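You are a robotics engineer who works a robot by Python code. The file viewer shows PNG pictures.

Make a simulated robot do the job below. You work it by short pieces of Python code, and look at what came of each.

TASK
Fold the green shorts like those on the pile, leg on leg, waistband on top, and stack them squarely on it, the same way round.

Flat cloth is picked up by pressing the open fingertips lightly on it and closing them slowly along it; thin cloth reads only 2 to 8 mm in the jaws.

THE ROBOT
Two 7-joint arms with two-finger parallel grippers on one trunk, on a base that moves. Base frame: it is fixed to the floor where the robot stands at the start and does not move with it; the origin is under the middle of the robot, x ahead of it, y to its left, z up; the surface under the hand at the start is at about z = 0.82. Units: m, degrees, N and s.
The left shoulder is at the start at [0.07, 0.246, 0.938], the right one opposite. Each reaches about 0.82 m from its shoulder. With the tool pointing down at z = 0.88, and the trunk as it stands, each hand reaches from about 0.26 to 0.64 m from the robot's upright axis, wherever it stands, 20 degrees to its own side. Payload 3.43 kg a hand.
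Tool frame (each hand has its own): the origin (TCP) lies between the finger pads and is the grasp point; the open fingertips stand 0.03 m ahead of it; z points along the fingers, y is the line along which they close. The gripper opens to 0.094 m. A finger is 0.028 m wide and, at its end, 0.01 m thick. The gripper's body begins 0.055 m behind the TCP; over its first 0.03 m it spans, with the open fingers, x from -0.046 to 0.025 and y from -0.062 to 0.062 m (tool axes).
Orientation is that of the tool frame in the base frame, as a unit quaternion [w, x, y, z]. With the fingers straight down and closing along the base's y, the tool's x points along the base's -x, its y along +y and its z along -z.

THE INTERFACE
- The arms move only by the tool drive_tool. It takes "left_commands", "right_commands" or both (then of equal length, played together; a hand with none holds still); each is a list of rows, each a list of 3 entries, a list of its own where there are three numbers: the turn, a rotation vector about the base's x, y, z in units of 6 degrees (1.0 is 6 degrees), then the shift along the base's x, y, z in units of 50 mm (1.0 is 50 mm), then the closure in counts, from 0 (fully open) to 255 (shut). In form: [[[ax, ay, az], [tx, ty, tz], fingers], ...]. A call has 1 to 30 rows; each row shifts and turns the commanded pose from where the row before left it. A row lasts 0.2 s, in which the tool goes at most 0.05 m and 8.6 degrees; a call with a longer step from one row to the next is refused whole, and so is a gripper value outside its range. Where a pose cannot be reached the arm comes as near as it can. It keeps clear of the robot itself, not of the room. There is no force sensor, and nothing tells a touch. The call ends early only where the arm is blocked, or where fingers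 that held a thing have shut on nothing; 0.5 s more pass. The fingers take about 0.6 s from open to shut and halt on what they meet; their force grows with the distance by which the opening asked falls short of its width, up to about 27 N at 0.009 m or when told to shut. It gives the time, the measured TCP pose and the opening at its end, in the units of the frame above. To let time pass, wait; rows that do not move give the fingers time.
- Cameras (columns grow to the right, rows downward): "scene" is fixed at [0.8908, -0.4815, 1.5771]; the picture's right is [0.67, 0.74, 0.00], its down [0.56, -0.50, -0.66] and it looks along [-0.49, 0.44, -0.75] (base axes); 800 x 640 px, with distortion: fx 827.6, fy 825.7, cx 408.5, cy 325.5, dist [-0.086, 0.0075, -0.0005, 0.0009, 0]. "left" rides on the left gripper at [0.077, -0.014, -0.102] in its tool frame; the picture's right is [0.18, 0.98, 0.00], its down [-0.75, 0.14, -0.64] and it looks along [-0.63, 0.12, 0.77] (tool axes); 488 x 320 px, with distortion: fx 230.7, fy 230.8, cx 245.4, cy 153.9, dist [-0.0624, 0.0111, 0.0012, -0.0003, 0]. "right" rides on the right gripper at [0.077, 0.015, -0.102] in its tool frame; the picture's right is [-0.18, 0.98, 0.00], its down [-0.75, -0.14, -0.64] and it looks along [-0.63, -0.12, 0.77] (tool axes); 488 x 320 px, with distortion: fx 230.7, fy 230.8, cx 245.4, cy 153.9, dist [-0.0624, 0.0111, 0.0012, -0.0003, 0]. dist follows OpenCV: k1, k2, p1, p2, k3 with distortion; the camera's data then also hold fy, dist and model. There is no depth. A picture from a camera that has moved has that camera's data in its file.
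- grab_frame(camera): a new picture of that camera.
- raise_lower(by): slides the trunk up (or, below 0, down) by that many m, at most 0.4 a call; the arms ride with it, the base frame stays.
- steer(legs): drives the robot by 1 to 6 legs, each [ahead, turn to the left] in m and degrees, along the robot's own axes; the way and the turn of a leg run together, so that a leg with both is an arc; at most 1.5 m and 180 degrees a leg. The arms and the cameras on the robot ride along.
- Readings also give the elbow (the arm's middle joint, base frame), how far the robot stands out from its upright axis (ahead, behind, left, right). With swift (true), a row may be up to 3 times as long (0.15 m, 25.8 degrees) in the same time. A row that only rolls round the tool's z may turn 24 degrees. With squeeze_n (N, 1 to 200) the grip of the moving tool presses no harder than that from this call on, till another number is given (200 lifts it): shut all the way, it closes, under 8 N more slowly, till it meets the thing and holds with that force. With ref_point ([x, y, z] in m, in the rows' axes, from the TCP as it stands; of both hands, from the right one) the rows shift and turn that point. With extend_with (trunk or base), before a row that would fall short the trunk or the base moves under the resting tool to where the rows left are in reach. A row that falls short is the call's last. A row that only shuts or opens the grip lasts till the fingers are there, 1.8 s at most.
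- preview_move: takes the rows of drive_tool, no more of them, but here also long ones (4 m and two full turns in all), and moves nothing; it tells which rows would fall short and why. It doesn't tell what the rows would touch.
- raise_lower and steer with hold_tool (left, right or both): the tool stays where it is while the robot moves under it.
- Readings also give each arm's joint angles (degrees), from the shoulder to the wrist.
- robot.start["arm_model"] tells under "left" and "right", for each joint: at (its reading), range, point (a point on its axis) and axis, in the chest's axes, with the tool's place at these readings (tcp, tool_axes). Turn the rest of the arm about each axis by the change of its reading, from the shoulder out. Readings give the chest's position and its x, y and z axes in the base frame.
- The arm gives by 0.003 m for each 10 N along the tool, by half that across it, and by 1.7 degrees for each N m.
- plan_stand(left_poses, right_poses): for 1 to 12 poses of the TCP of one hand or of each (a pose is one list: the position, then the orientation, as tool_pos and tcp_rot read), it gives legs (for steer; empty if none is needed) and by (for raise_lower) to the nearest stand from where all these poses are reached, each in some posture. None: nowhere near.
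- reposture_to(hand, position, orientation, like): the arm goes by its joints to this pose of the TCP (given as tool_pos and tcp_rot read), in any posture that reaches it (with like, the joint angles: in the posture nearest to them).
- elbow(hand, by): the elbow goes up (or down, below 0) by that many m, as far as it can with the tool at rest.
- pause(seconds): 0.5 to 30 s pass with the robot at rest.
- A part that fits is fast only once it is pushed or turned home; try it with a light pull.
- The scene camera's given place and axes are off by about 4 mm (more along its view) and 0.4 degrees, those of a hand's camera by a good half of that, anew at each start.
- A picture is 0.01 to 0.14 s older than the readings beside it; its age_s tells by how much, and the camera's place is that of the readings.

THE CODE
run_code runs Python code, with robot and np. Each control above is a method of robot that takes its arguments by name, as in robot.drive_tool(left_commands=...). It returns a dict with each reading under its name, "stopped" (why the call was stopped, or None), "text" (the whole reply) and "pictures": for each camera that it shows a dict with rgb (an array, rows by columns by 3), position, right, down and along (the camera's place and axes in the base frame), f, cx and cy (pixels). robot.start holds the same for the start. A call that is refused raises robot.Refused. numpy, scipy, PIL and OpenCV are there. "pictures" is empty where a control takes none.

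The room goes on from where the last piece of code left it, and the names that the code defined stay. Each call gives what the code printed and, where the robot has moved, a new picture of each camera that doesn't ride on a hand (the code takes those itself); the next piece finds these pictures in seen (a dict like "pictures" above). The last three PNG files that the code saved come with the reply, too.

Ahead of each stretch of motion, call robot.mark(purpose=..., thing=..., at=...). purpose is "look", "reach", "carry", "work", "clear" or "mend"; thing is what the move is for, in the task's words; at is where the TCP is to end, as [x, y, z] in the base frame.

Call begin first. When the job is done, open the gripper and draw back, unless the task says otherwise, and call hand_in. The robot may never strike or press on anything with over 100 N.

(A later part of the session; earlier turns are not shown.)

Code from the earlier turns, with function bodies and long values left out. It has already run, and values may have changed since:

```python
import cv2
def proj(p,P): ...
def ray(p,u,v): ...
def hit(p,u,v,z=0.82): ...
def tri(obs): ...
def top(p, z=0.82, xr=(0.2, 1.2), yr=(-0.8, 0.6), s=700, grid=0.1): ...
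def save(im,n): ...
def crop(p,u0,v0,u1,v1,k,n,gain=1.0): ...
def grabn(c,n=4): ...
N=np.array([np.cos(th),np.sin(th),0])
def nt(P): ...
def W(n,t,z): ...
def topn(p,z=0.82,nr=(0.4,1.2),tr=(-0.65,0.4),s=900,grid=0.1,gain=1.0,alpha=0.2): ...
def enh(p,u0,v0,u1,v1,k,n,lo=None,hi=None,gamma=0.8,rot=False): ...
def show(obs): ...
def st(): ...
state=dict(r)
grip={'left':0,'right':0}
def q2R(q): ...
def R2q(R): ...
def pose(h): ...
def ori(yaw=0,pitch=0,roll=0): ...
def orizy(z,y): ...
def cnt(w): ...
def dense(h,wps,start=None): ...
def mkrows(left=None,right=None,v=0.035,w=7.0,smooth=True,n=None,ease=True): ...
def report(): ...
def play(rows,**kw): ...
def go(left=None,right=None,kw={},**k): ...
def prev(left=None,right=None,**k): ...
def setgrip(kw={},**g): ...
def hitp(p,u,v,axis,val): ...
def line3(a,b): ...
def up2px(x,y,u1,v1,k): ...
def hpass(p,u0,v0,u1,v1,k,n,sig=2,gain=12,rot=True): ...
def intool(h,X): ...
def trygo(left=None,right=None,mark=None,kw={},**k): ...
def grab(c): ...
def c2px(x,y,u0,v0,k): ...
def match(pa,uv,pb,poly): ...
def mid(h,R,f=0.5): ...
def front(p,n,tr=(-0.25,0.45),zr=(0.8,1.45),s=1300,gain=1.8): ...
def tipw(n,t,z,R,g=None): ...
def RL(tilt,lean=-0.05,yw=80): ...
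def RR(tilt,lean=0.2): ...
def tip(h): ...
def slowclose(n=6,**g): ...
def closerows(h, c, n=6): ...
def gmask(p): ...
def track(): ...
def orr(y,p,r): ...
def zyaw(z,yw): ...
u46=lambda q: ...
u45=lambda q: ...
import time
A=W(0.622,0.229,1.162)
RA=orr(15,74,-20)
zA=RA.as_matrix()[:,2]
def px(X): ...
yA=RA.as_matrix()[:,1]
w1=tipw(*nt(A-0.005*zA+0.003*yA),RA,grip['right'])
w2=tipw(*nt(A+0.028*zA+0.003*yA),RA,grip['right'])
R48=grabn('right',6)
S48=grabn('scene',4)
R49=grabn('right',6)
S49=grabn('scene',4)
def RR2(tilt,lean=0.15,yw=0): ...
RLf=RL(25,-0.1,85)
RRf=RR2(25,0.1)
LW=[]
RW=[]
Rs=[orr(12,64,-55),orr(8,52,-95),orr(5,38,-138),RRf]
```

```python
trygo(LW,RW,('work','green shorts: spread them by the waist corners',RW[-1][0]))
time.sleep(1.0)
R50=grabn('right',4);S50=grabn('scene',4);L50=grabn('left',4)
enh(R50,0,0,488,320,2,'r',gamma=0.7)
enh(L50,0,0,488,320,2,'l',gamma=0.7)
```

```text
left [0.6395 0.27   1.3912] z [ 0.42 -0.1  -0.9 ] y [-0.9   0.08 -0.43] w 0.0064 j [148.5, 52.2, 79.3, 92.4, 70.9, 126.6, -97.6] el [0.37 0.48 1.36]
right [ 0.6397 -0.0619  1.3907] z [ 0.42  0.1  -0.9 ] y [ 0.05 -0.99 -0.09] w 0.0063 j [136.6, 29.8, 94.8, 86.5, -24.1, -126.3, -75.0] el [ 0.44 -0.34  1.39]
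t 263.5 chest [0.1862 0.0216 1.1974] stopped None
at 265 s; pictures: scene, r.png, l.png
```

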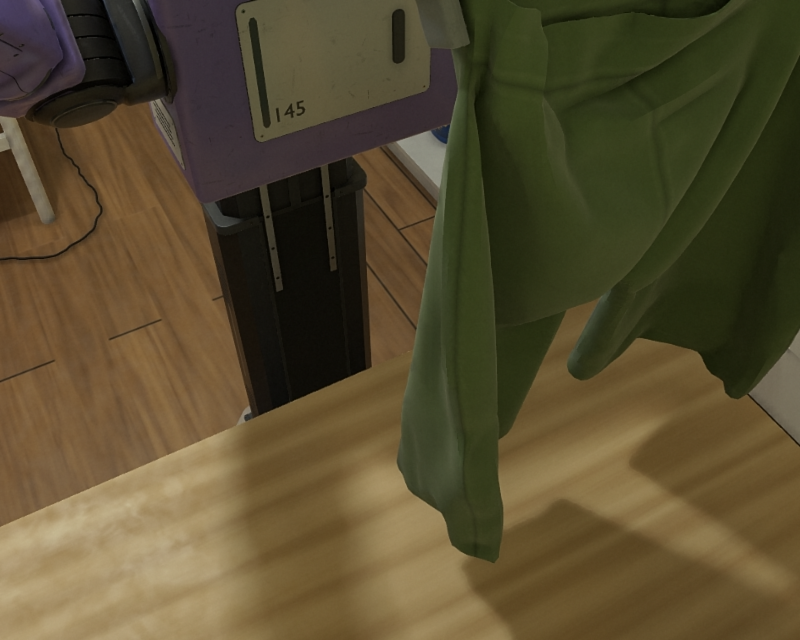

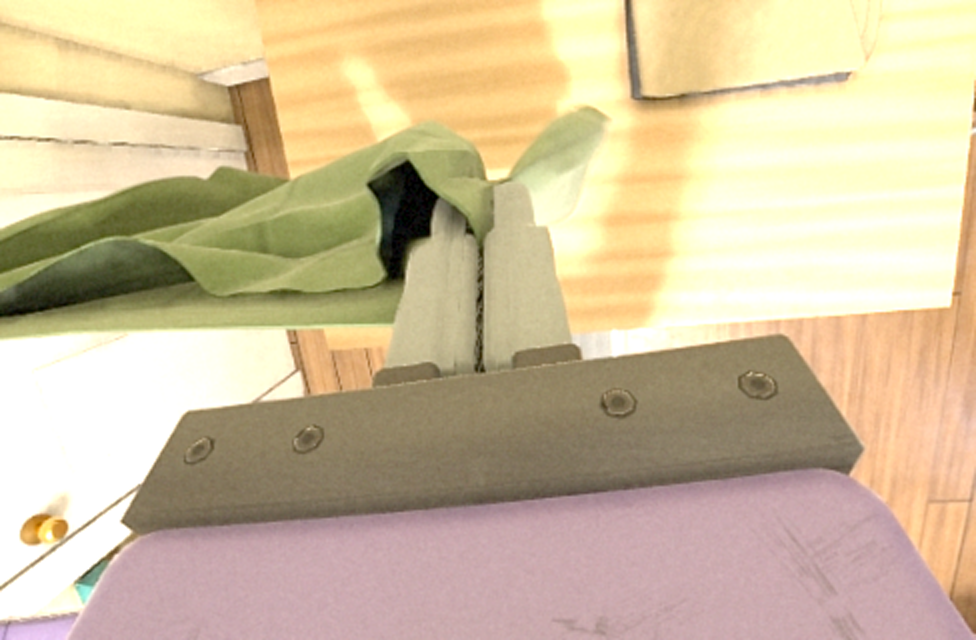

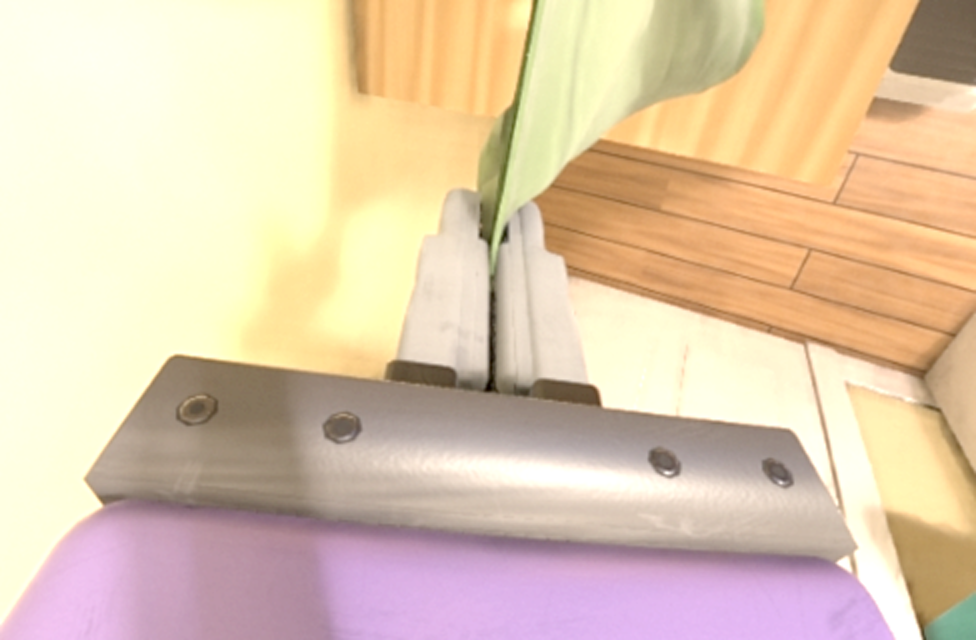

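```python
enh(L50,190,0,400,160,5,'l',gamma=1.3,hi=255)
enh(S50,380,0,800,420,2.5,'s',gamma=0.9)
enh(R50,0,30,320,200,3.4,'r',gamma=1.0,hi=200)
```

```text
at 265 s; pictures: l.png, s.png, r.png
```

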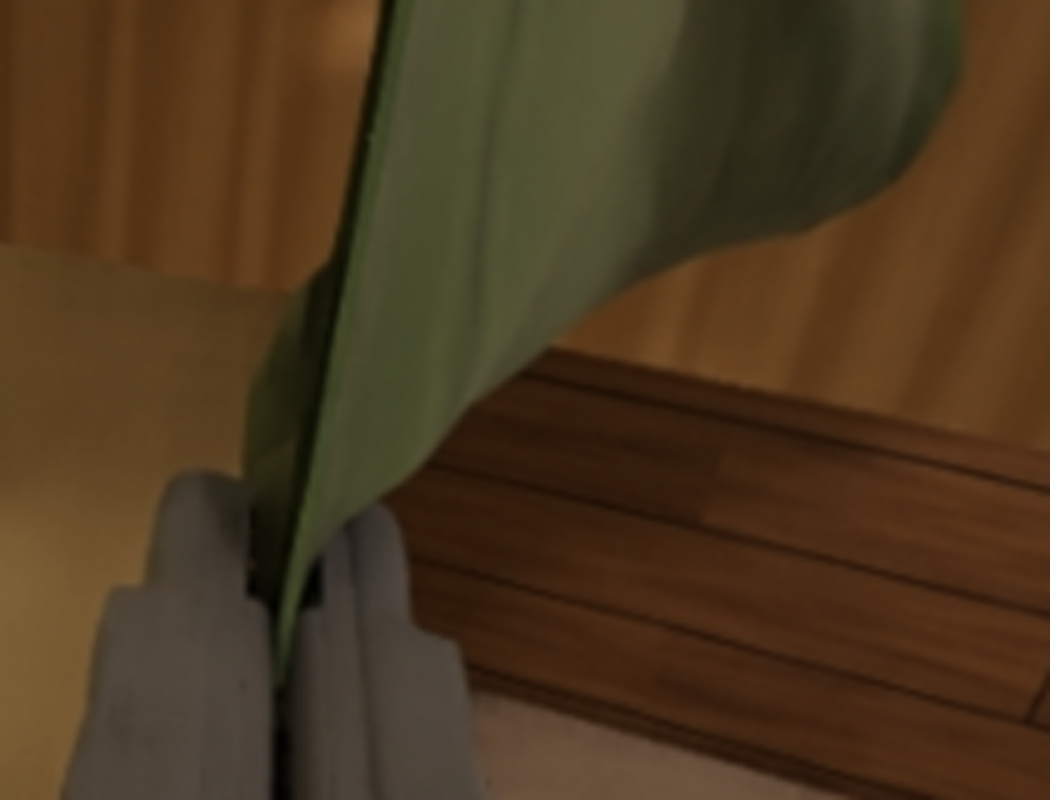

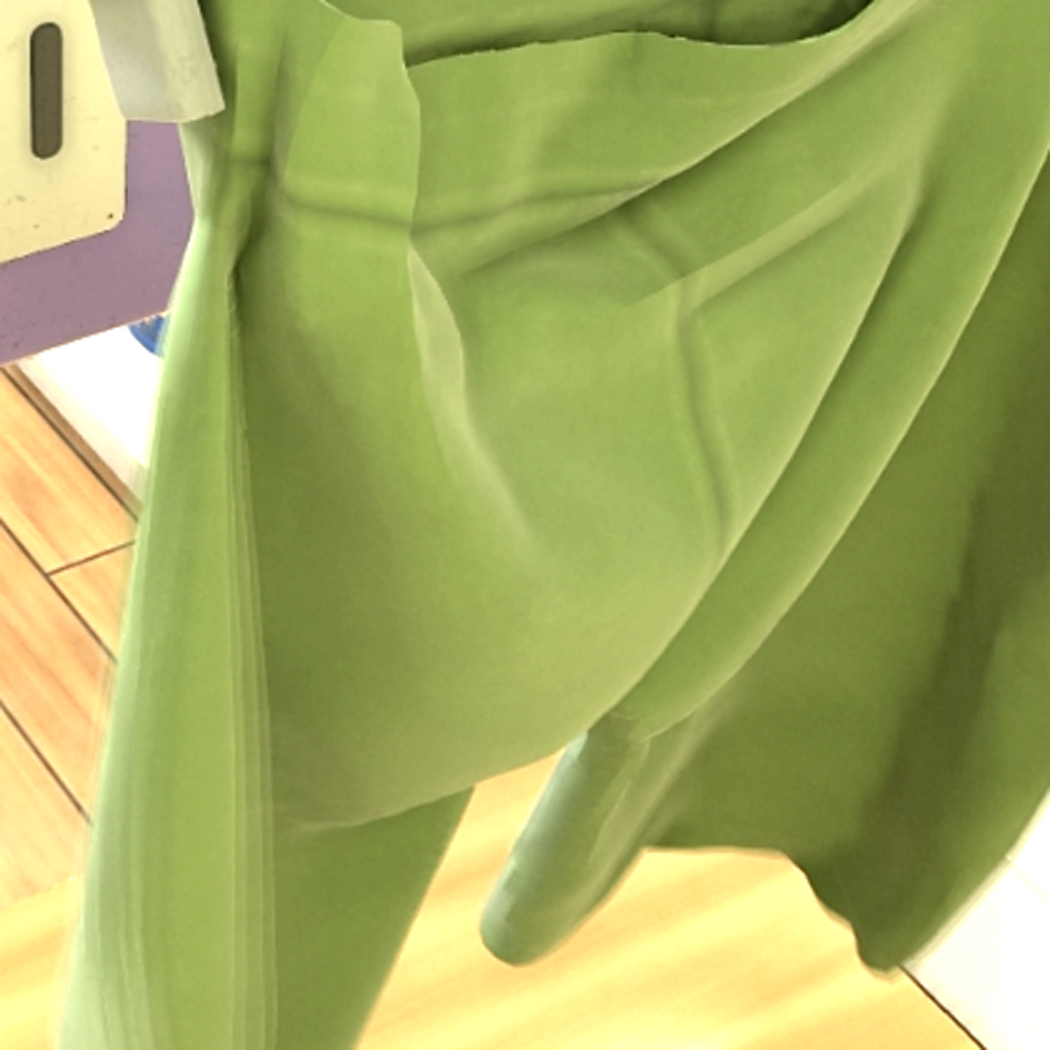

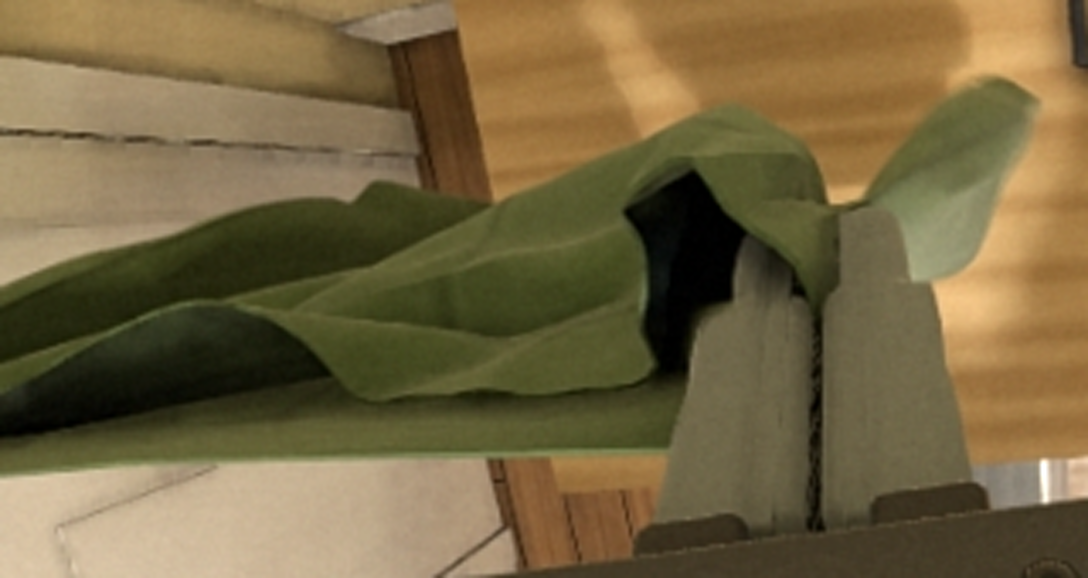

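```python
time.sleep(2)
S51=grabn('scene',3);R51=grabn('right',4);L51=grabn('left',4)
for nn in (0.63,0.645,0.66):
    print(nn,nt(hitp(S51,*c2px(712,15,380,0,2.5),N,nn)))
im=hpass(S51,400,0,800,240,2.6,'h') if False else None
enh(S51,400,0,560,200,6,'s',gamma=1.2)
enh(S51,560,0,800,200,4.5,'s2',gamma=1.2)
enh(R51,0,30,320,200,3.4,'r',gamma=1.0,hi=130)
```

```text
0.63 [0.63   0.1057 1.3295]
0.645 [0.645  0.0897 1.3402]
0.66 [0.66   0.0737 1.3509]
at 270 s; pictures: s.png, s2.png, r.png
```

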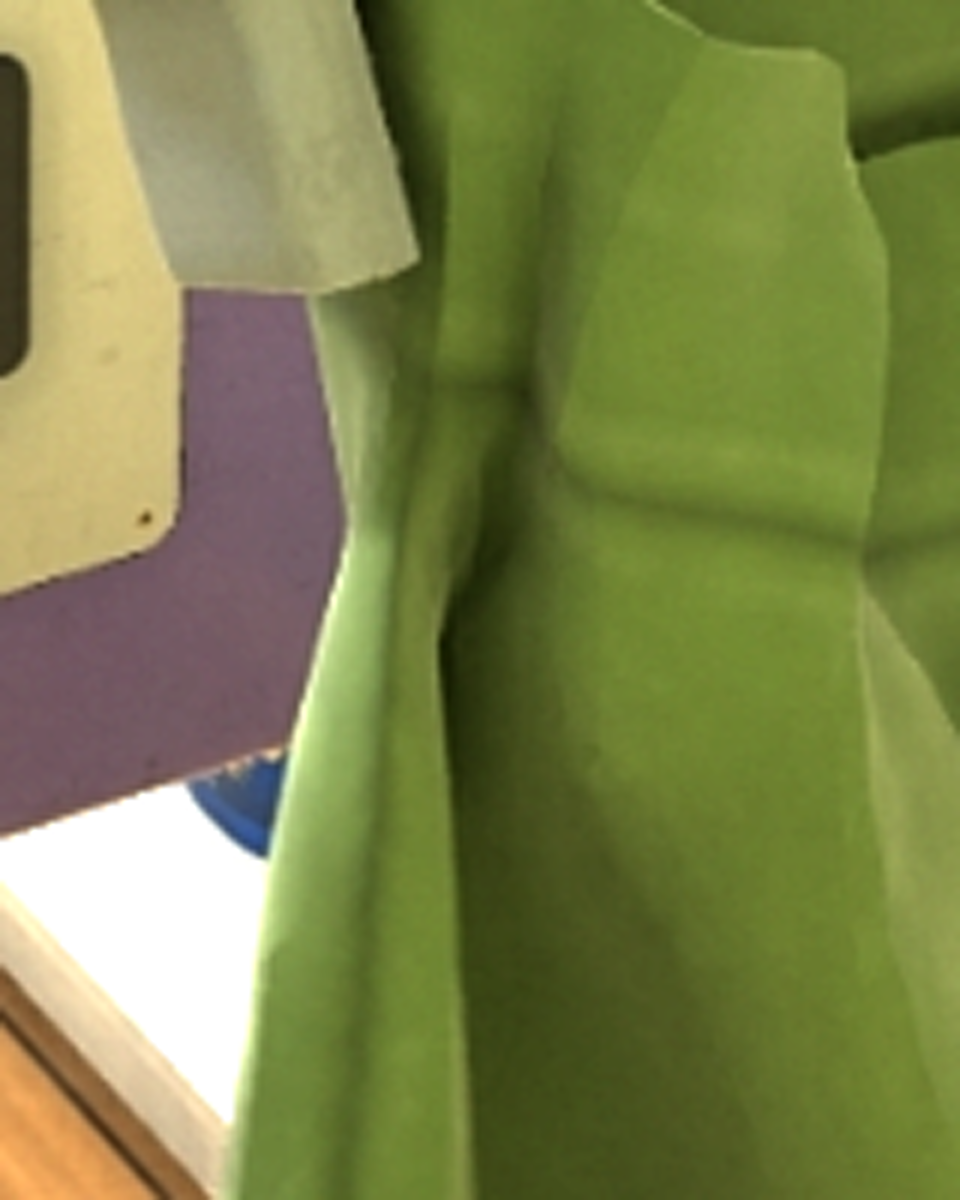

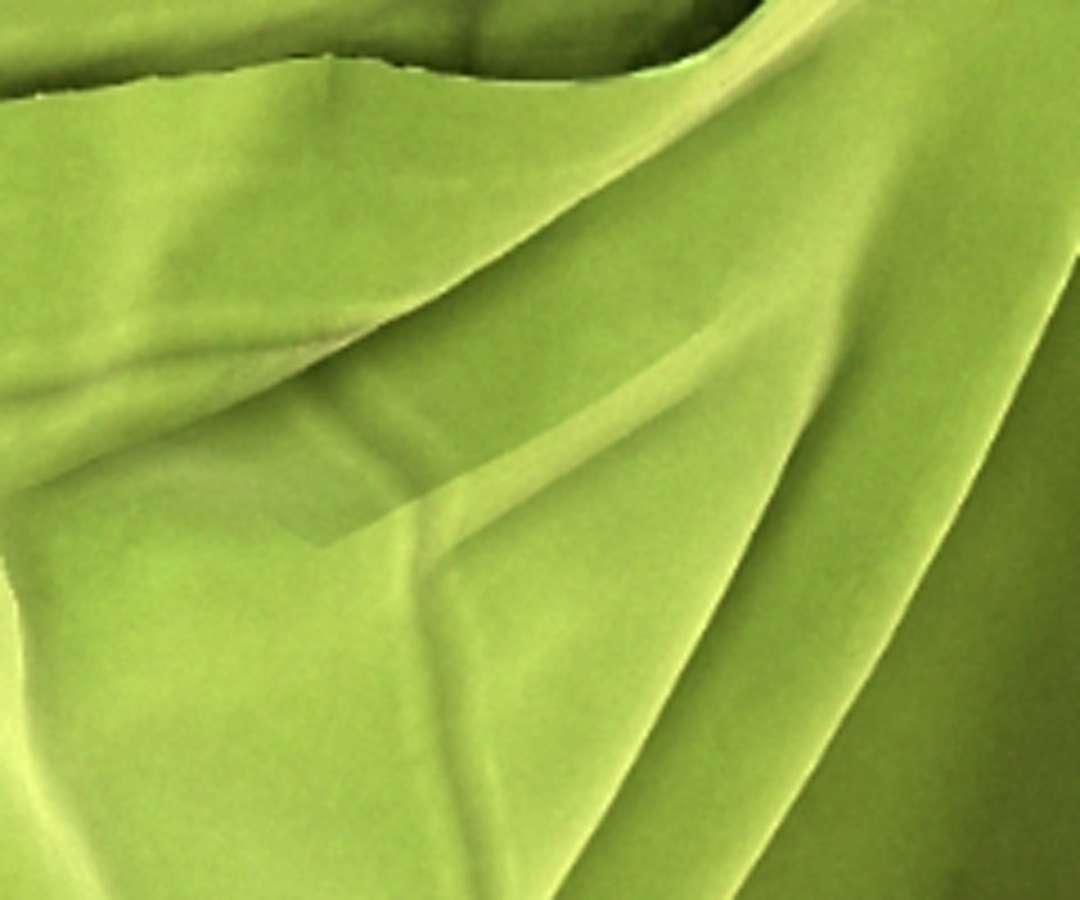

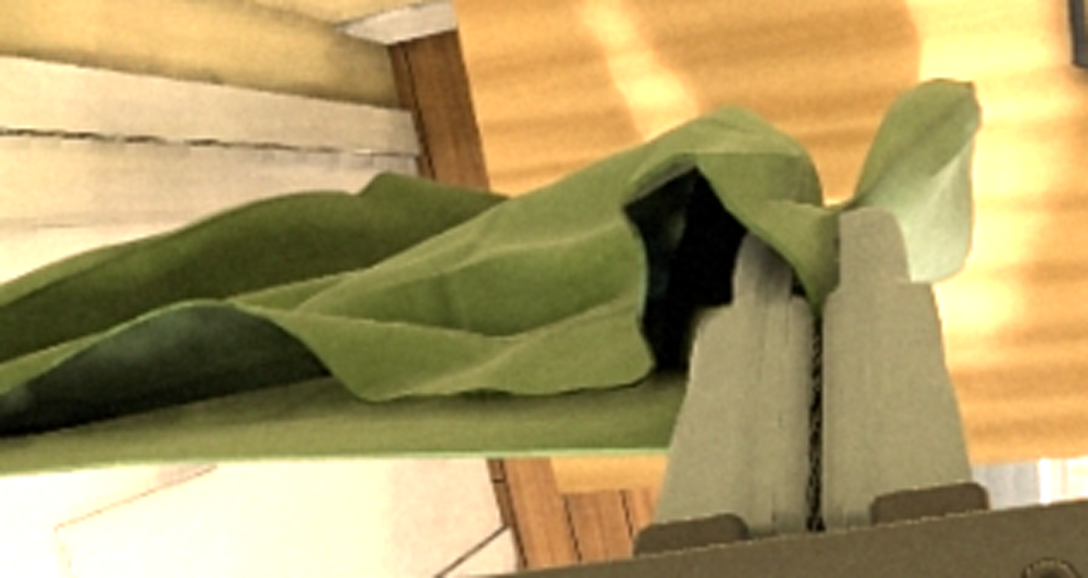

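```python
RLf=RL(28,-0.08,88);RRf=RL(28,0.08,90)
LW=[(W(0.65,0.267,1.39),mid('left',RLf),255),(W(0.66,0.268,1.39),RLf,255)]
RW=[(W(0.65,-0.068,1.39),mid('right',RRf),255),(W(0.66,-0.075,1.39),RRf,255)]
trygo(LW,RW,('work','green shorts: stretch the waistband evenly',RW[-1][0]))
time.sleep(2.5)
R52=grabn('right',4);S52=grabn('scene',2);L52=grabn('left',4)
enh(R52,0,0,488,320,2,'r',gamma=0.9)
enh(L52,0,0,488,320,2,'l',gamma=0.9)
enh(S52,300,0,800,640,1.6,'s',gamma=0.9)
```

```text
left [0.6605 0.2687 1.3894] z [ 0.47 -0.08 -0.88] y [-0.88  0.04 -0.47] w 0.0063 j [146.5, 51.2, 79.7, 91.8, 69.4, 122.3, -92.8] el [0.37 0.48 1.36]
right [ 0.6604 -0.076   1.3898] z [ 0.47  0.08 -0.88] y [-0.88  0.01 -0.47] w 0.0062 j [151.7, 29.5, 72.7, 86.6, -24.1, -107.7, -2.0] el [ 0.39 -0.34  1.43]
t 275.5 chest [0.1862 0.0218 1.1981] stopped None
at 277 s; pictures: scene, r.png, l.png, s.png
```

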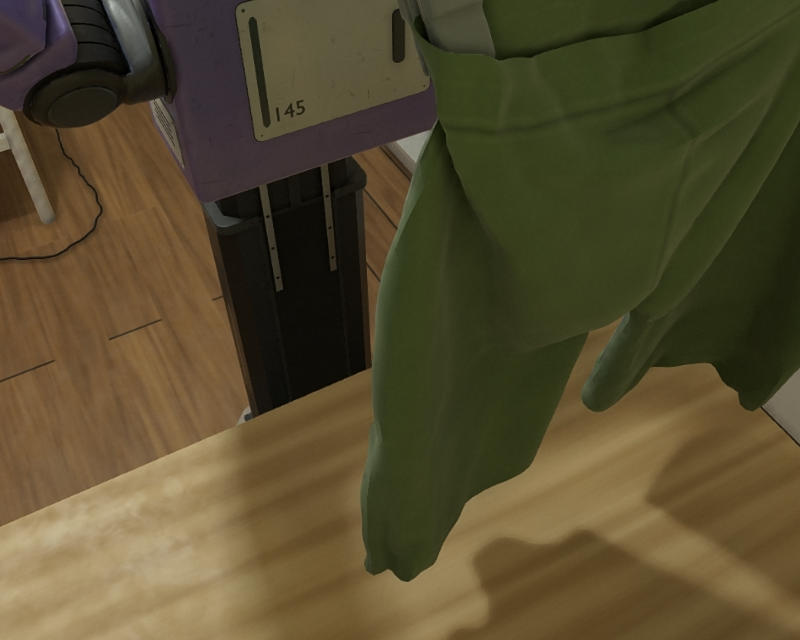

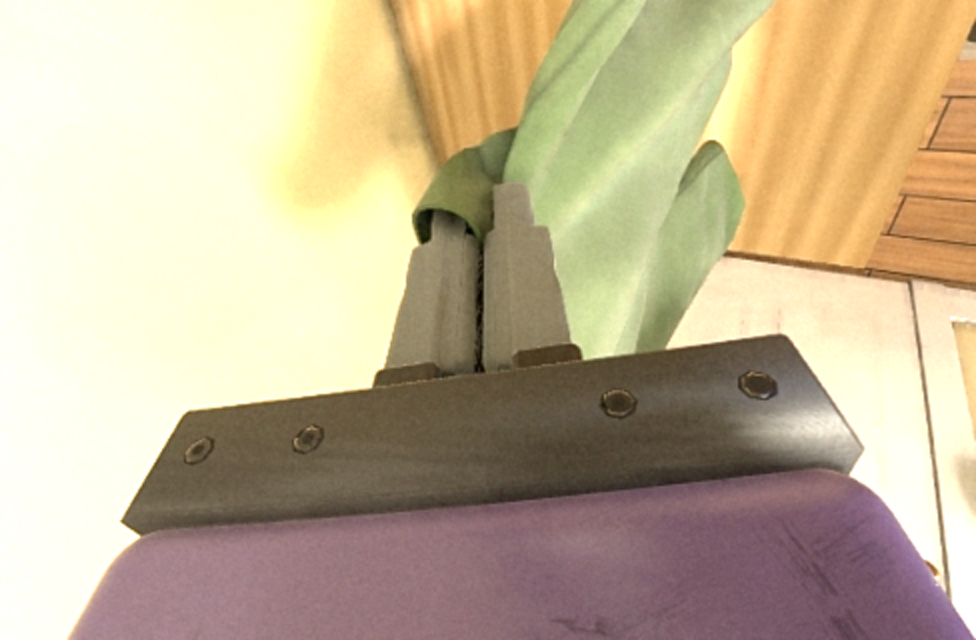

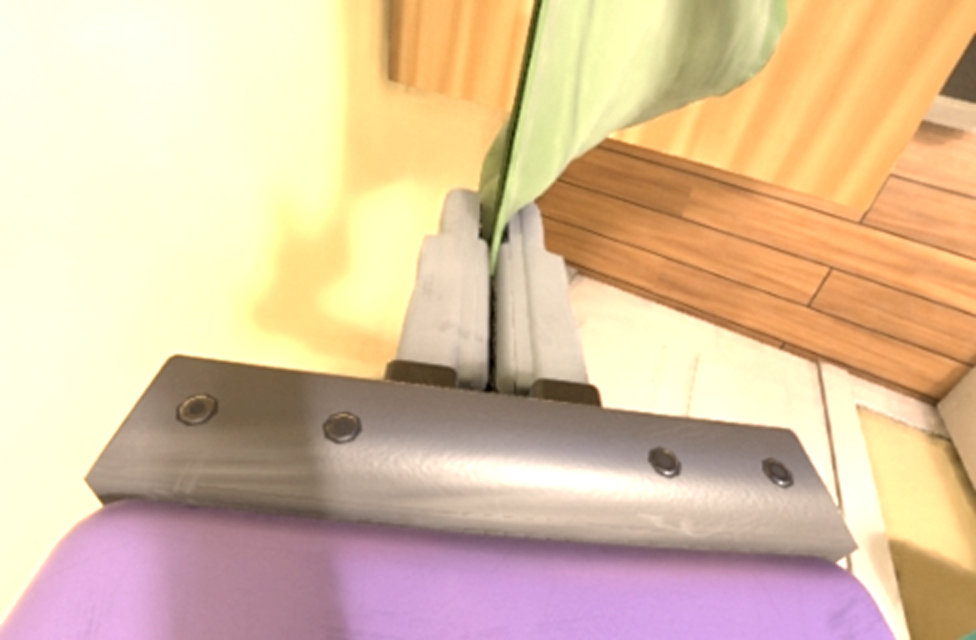

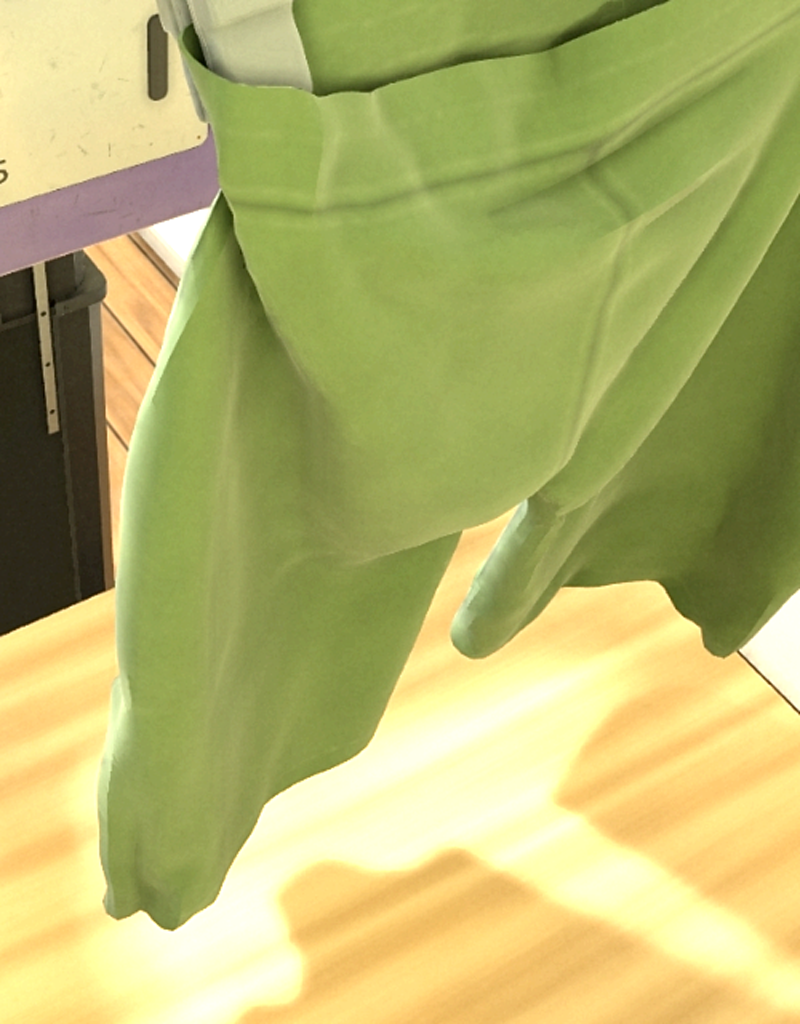

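```python
S53=grabn('scene',2);R53=grabn('right',4);L53=grabn('left',4)
for nm,uv in dict(Rout=(405,580),Rout2=(368,570),Rmid=(465,500),Rin=(530,466),Lin=(597,410),Lmid=(655,366),Lm2=(712,364),Lout=(752,408),crotch=(630,315)).items():
    print(nm,[np.round(nt(hit(S53,*uv,z)),3).tolist() for z in (0.90,0.93,0.96,1.12)])
imR=enh(R53,0,0,488,320,2,None,gamma=0.9,hi=160);imL=enh(L53,0,0,488,320,2,None,gamma=0.9,hi=160)
for uv,col in (((752,408),(255,0,0)),((712,364),(0,0,255)),((597,410),(255,0,255))):
  for z in np.arange(0.88,1.02,0.02):
    X=hit(S53,*uv,z)
    for im,p in ((imR,R53),(imL,L53)):
        q=proj(p,X)*2
        if np.all(np.isfinite(q)): cv2.circle(im,(int(q[0]),int(q[1])),3,col,-1);cv2.putText(im,'%d'%round(z*100),(int(q[0])+3,int(q[1])-3),0,0.3,col,1)
save(imR,'r');save(imL,'l')
```

```text
Rout [[0.71, -0.125, 0.9], [0.721, -0.132, 0.93], [0.733, -0.138, 0.96], [0.796, -0.171, 1.12]]
Rout2 [[0.686, -0.149, 0.9], [0.699, -0.154, 0.93], [0.712, -0.159, 0.96], [0.78, -0.187, 1.12]]
Rmid [[0.668, -0.039, 0.9], [0.681, -0.049, 0.93], [0.695, -0.06, 0.96], [0.768, -0.113, 1.12]]
Rin [[0.666, 0.034, 0.9], [0.68, 0.02, 0.93], [0.694, 0.007, 0.96], [0.767, -0.064, 1.12]]
Lin [[0.645, 0.129, 0.9], [0.66, 0.112, 0.93], [0.674, 0.094, 0.96], [0.753, 0.001, 1.12]]
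Lmid [[0.629, 0.218, 0.9], [0.645, 0.196, 0.93], [0.66, 0.175, 0.96], [0.742, 0.061, 1.12]]
Lm2 [[0.657, 0.273, 0.9], [0.671, 0.249, 0.93], [0.686, 0.225, 0.96], [0.761, 0.098, 1.12]]
Lout [[0.721, 0.269, 0.9], [0.732, 0.246, 0.93], [0.744, 0.222, 0.96], [0.804, 0.096, 1.12]]
crotch [[0.559, 0.24, 0.9], [0.578, 0.218, 0.93], [0.596, 0.196, 0.96], [0.695, 0.076, 1.12]]
at 277 s; pictures: r.png, l.png
```

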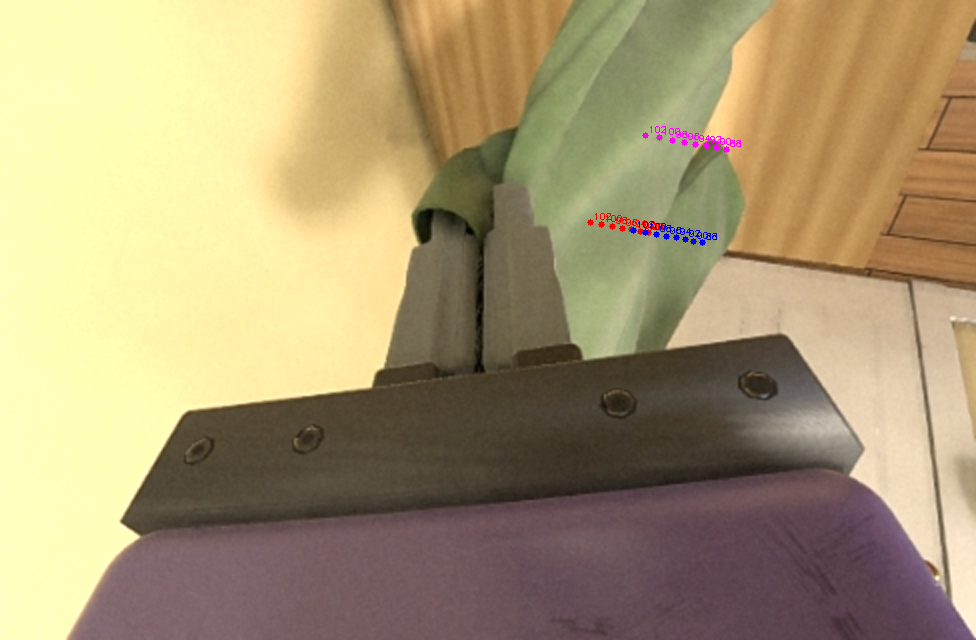

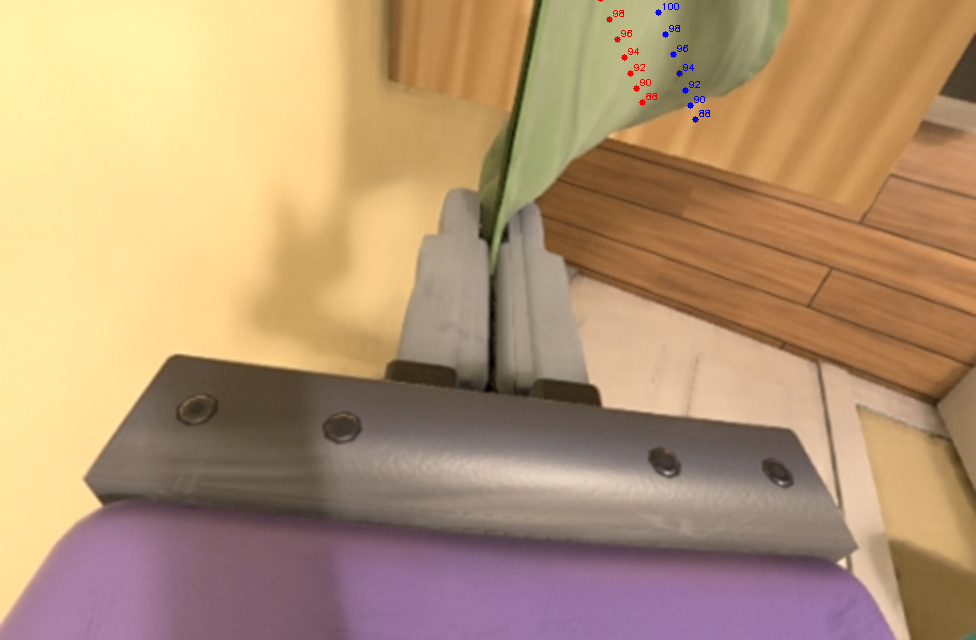

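```python
def laywp(path,sep=0.340):
    LW=[];RW=[]
    for n_,tc,z_,tl,ll,lr in path:
        Rl=RL(tl,ll,88);Rr=RL(tl,lr,90)
        # separation is kept at the TCPs
        for lst,R,s in ((LW,Rl,1),(RW,Rr,-1)):
            zz=nt(R.as_matrix()[:,2])
            lst.append((W(n_-0.03*zz[0],tc+s*(sep+0.004)/2,z_-0.03*zz[2]),R,255))
    return LW,RW
P1=[(0.82,0.11,1.365,45,-0.08,0.08),(0.955,0.12,1.345,62,-0.08,0.1)]
P2=[(0.955,0.12,1.295,60,-0.08,0.1),(0.885,0.125,1.225,52,-0.08,0.1),(0.72,0.13,1.08,32,-0.08,0.08),(0.565,0.135,0.925,14,-0.08,0.05),(0.478,0.135,0.84,5,-0.1,0.05)]
prev(*laywp(P1))
prev(*laywp(P1+P2),v=0.049)
```

```text
9 every row is in reach
21 every row is in reach
at 277 s; pictures: scene
```

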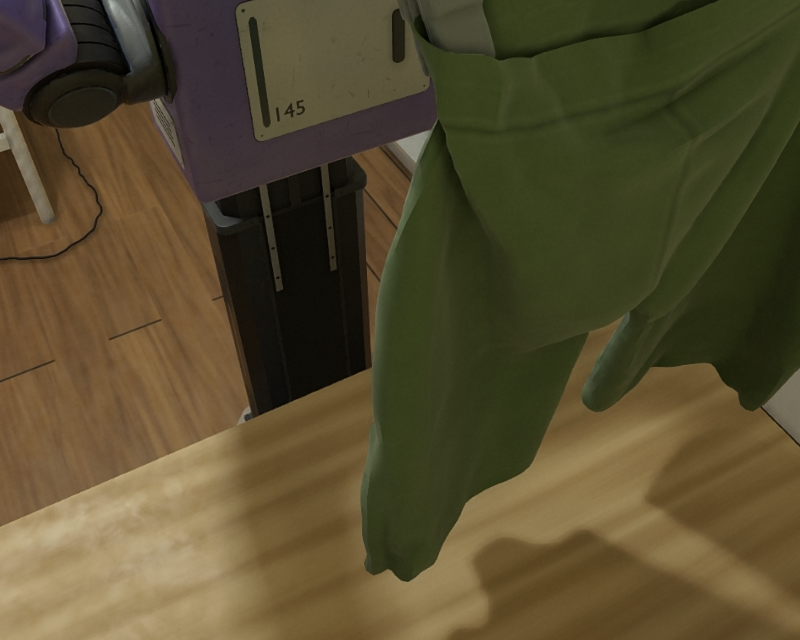

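```python
LW,RW=laywp(P1)
trygo(LW,RW,('carry','green shorts: out over the table to lay them flat',RW[-1][0]),v=0.028)
state.update(robot.pause(seconds=1.5))
R54=grab('right');L54=grab('left')
LW,RW=laywp([(0.95,0.12,1.30,60,-0.08,0.1)]+P2[1:])
trygo(LW,RW,('work','green shorts: lay them flat on the table',RW[-1][0]),v=0.03)
S55=grabn('scene',3);R55=grabn('right',3);L55=grabn('left',3)
save(np.vstack([np.hstack([R54['rgb'],L54['rgb']]),np.hstack([R55['rgb'],L55['rgb']])]),'h')
save(topn(S55,0.823,(0.38,1.0),(-0.3,0.5),1100,0.1,1.5),'t')
```

```text
left [0.9281 0.293  1.3592] z [ 0.88 -0.08 -0.47] y [-0.47  0.03 -0.88] w 0.0063 j [117.1, 37.7, 88.6, 62.5, 61.5, 64.9, -82.5] el [0.48 0.42 1.31]
right [ 0.9285 -0.0513  1.3584] z [ 0.88  0.1  -0.47] y [-0.47 -0.01 -0.88] w 0.0062 j [124.9, 11.9, 72.3, 53.2, -78.3, -61.2, -28.4] el [ 0.5  -0.26  1.36]
t 279.8 chest [0.186  0.0221 1.1988] stopped None
left [0.4761 0.3078 0.8695] z [ 0.09 -0.1  -0.99] y [-0.99  0.04 -0.1 ] w 0.0062 j [93.9, 96.5, 52.2, 143.9, 39.6, 74.8, -60.7] el [0.25 0.56 1.18]
right [ 0.4745 -0.037   0.8707] z [ 0.09  0.05 -0.99] y [-1.    0.01 -0.09] w 0.006 j [109.8, 18.6, 47.1, 133.9, -93.7, -58.9, 43.0] el [ 0.53 -0.3   1.27]
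t 286.9 chest [0.186 0.022 1.198] stopped None
at 287 s; pictures: scene, h.png, t.png
```

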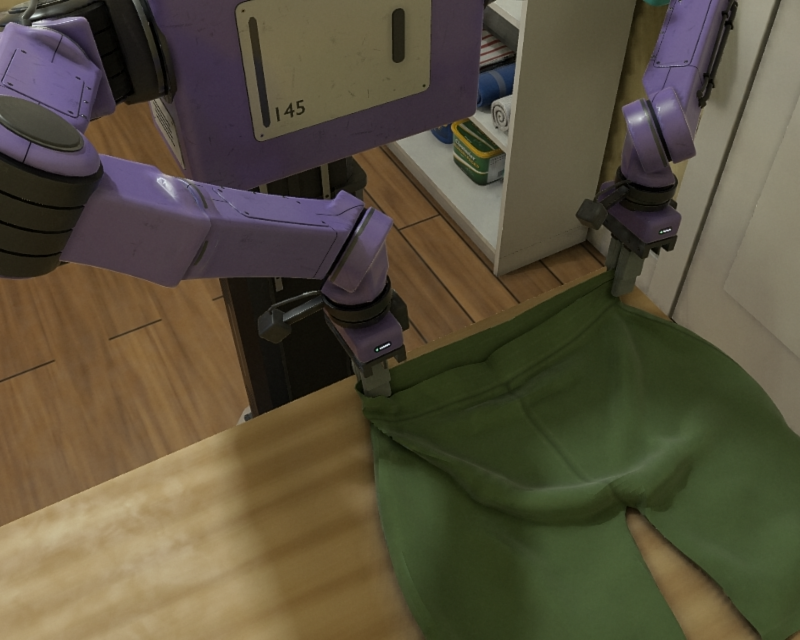

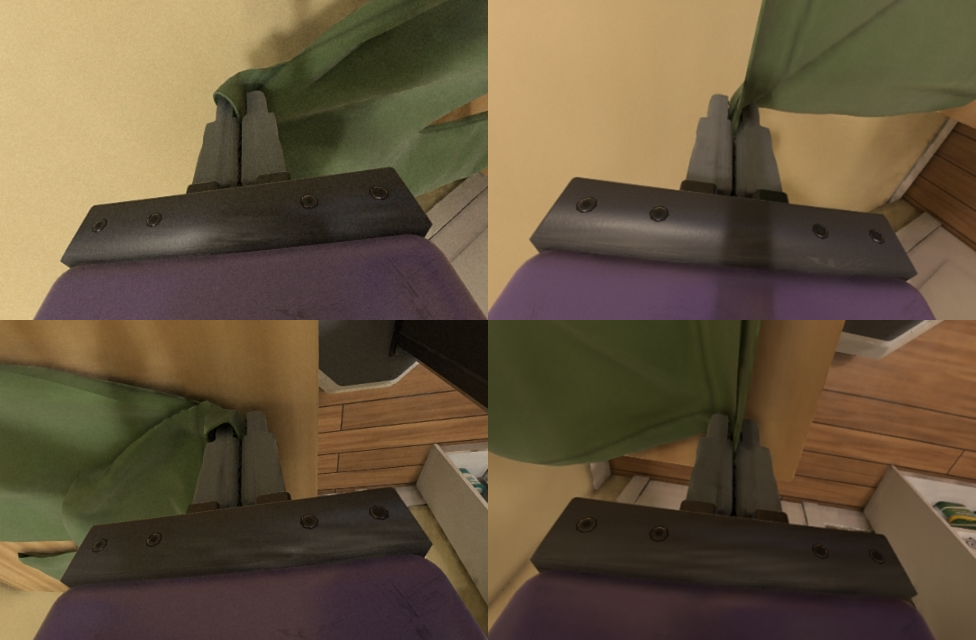

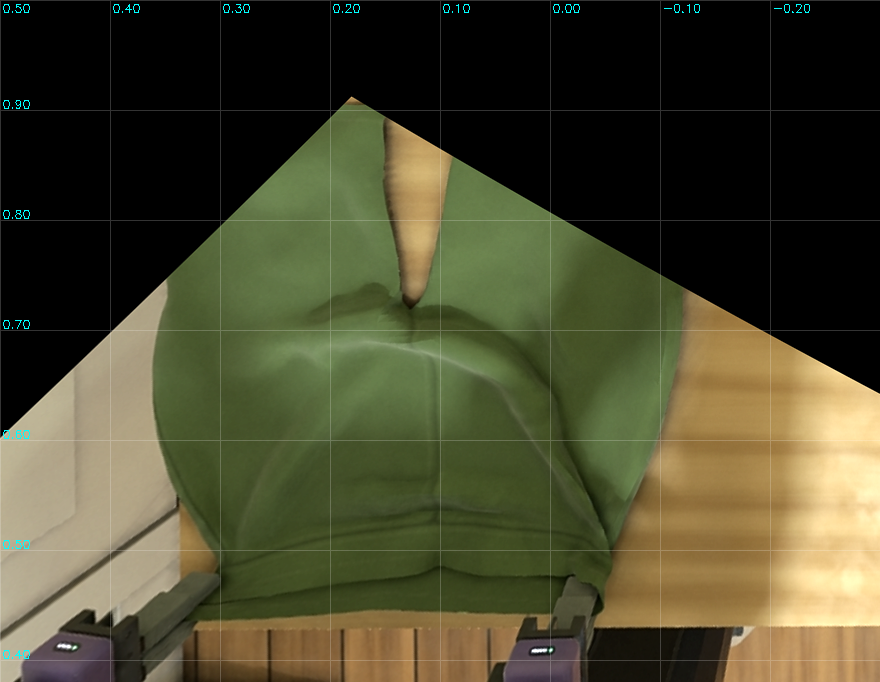

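```python
ims=[cv2.resize(globals()[k]['rgb'],(400,320)) for k in ['S0','S24','S25','S26','S28','S29','S30','S31','S32']]
save(np.vstack([np.hstack(ims[i:i+3]) for i in (0,3,6)]),'old')
enh(S55,340,230,800,640,2.4,'s',gamma=1.0)
save(np.vstack([enh(R55,0,0,488,260,2,None,gamma=0.9,hi=130),enh(L55,0,0,488,260,2,None,gamma=0.9,hi=110)]),'h')
```

```text
at 287 s; pictures: old.png, s.png, h.png
```

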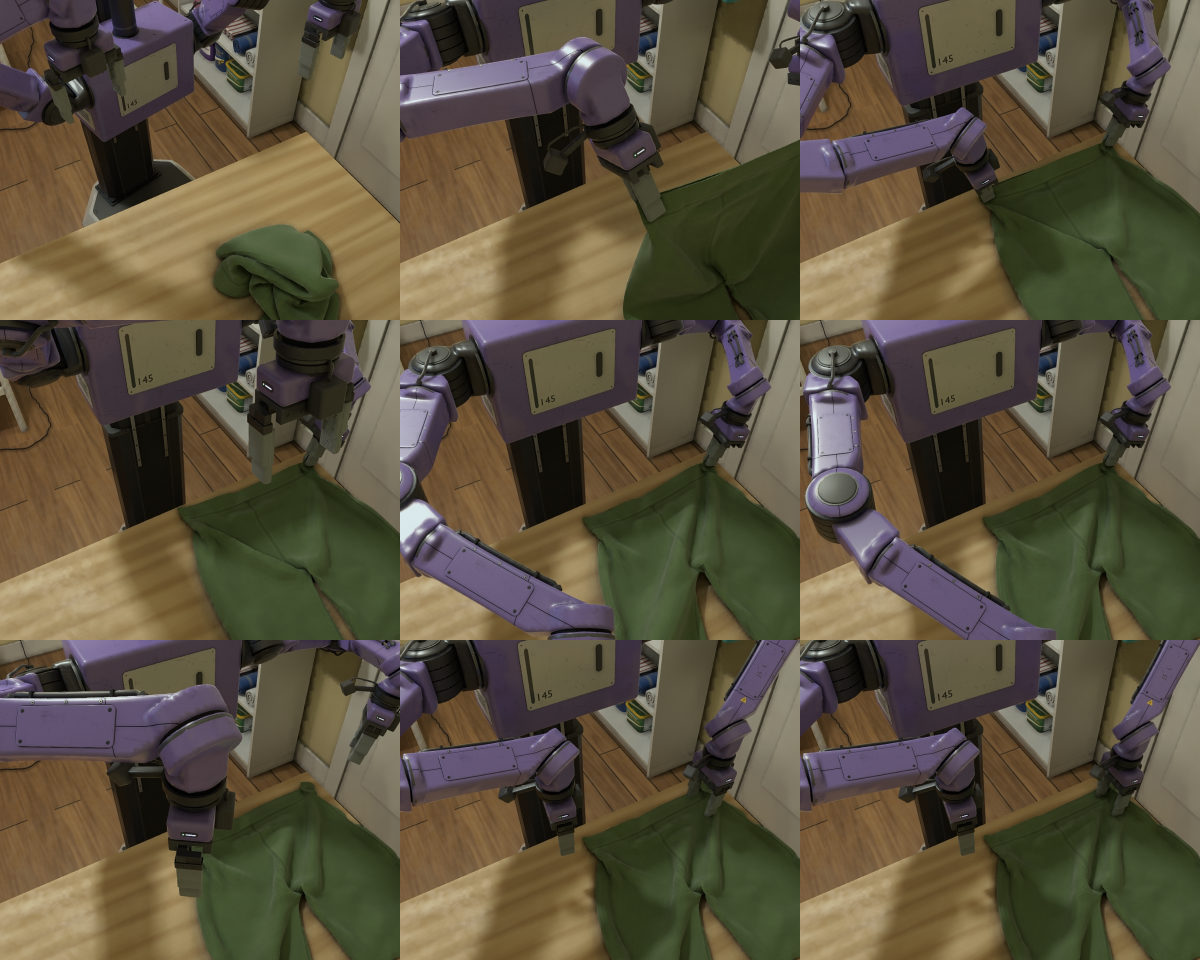

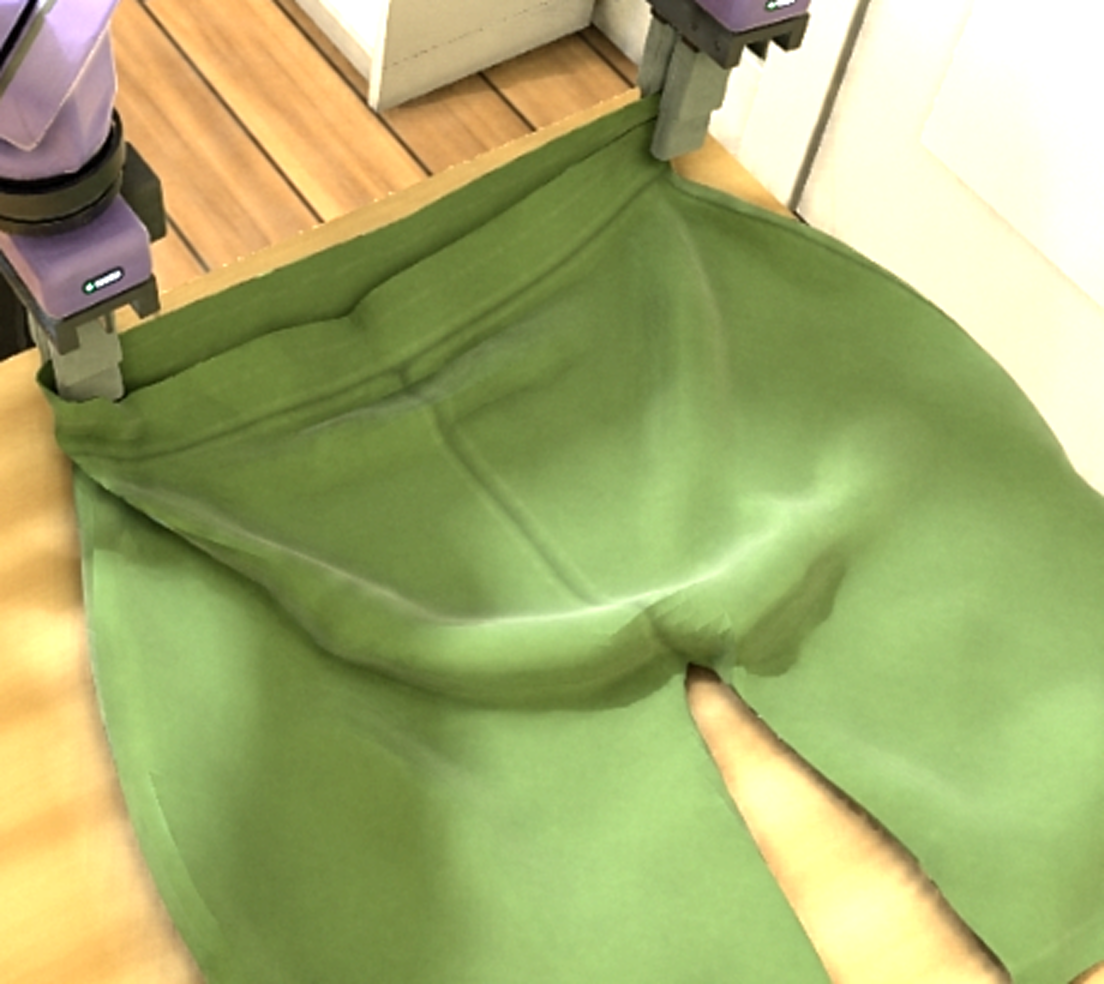

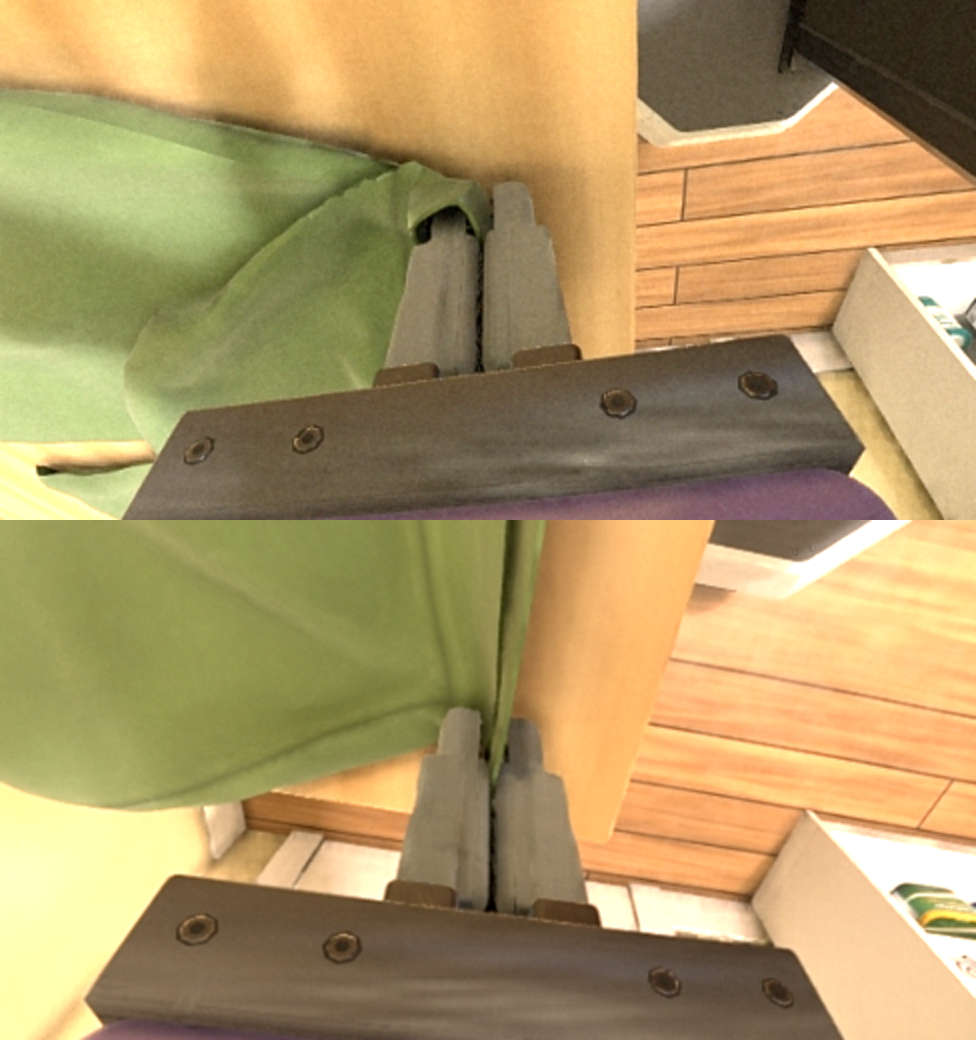

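```python
R1_=RL(5,0.05,48);p_=nt(pose('right')[0])
RW=[(W(p_[0]-0.004,p_[1]+0.002,p_[2]-0.002),R1_,255)]
trygo(None,RW,('work','green shorts: draw the front of the waist taut',RW[-1][0]),w=6)
S56=grabn('scene',3);R56=grabn('right',3)
enh(S56,340,230,800,640,2.4,'s',gamma=1.0)
enh(R56,0,0,488,260,2,'r',gamma=0.9,hi=130);
```

```text
left [0.4762 0.3078 0.8695] z [ 0.09 -0.1  -0.99] y [-0.99  0.04 -0.09] w 0.0062 j [94.0, 96.5, 52.3, 143.9, 39.7, 75.0, -60.9] el [0.25 0.56 1.18]
right [ 0.471  -0.0349  0.8689] z [ 0.09  0.05 -0.99] y [-0.74  0.67 -0.03] w 0.006 j [108.5, 18.4, 48.0, 133.8, -93.6, -60.7, 85.6] el [ 0.53 -0.29  1.27]
t 289.7 chest [0.186  0.022  1.1975] stopped None
at 290 s; pictures: scene, s.png, r.png
```

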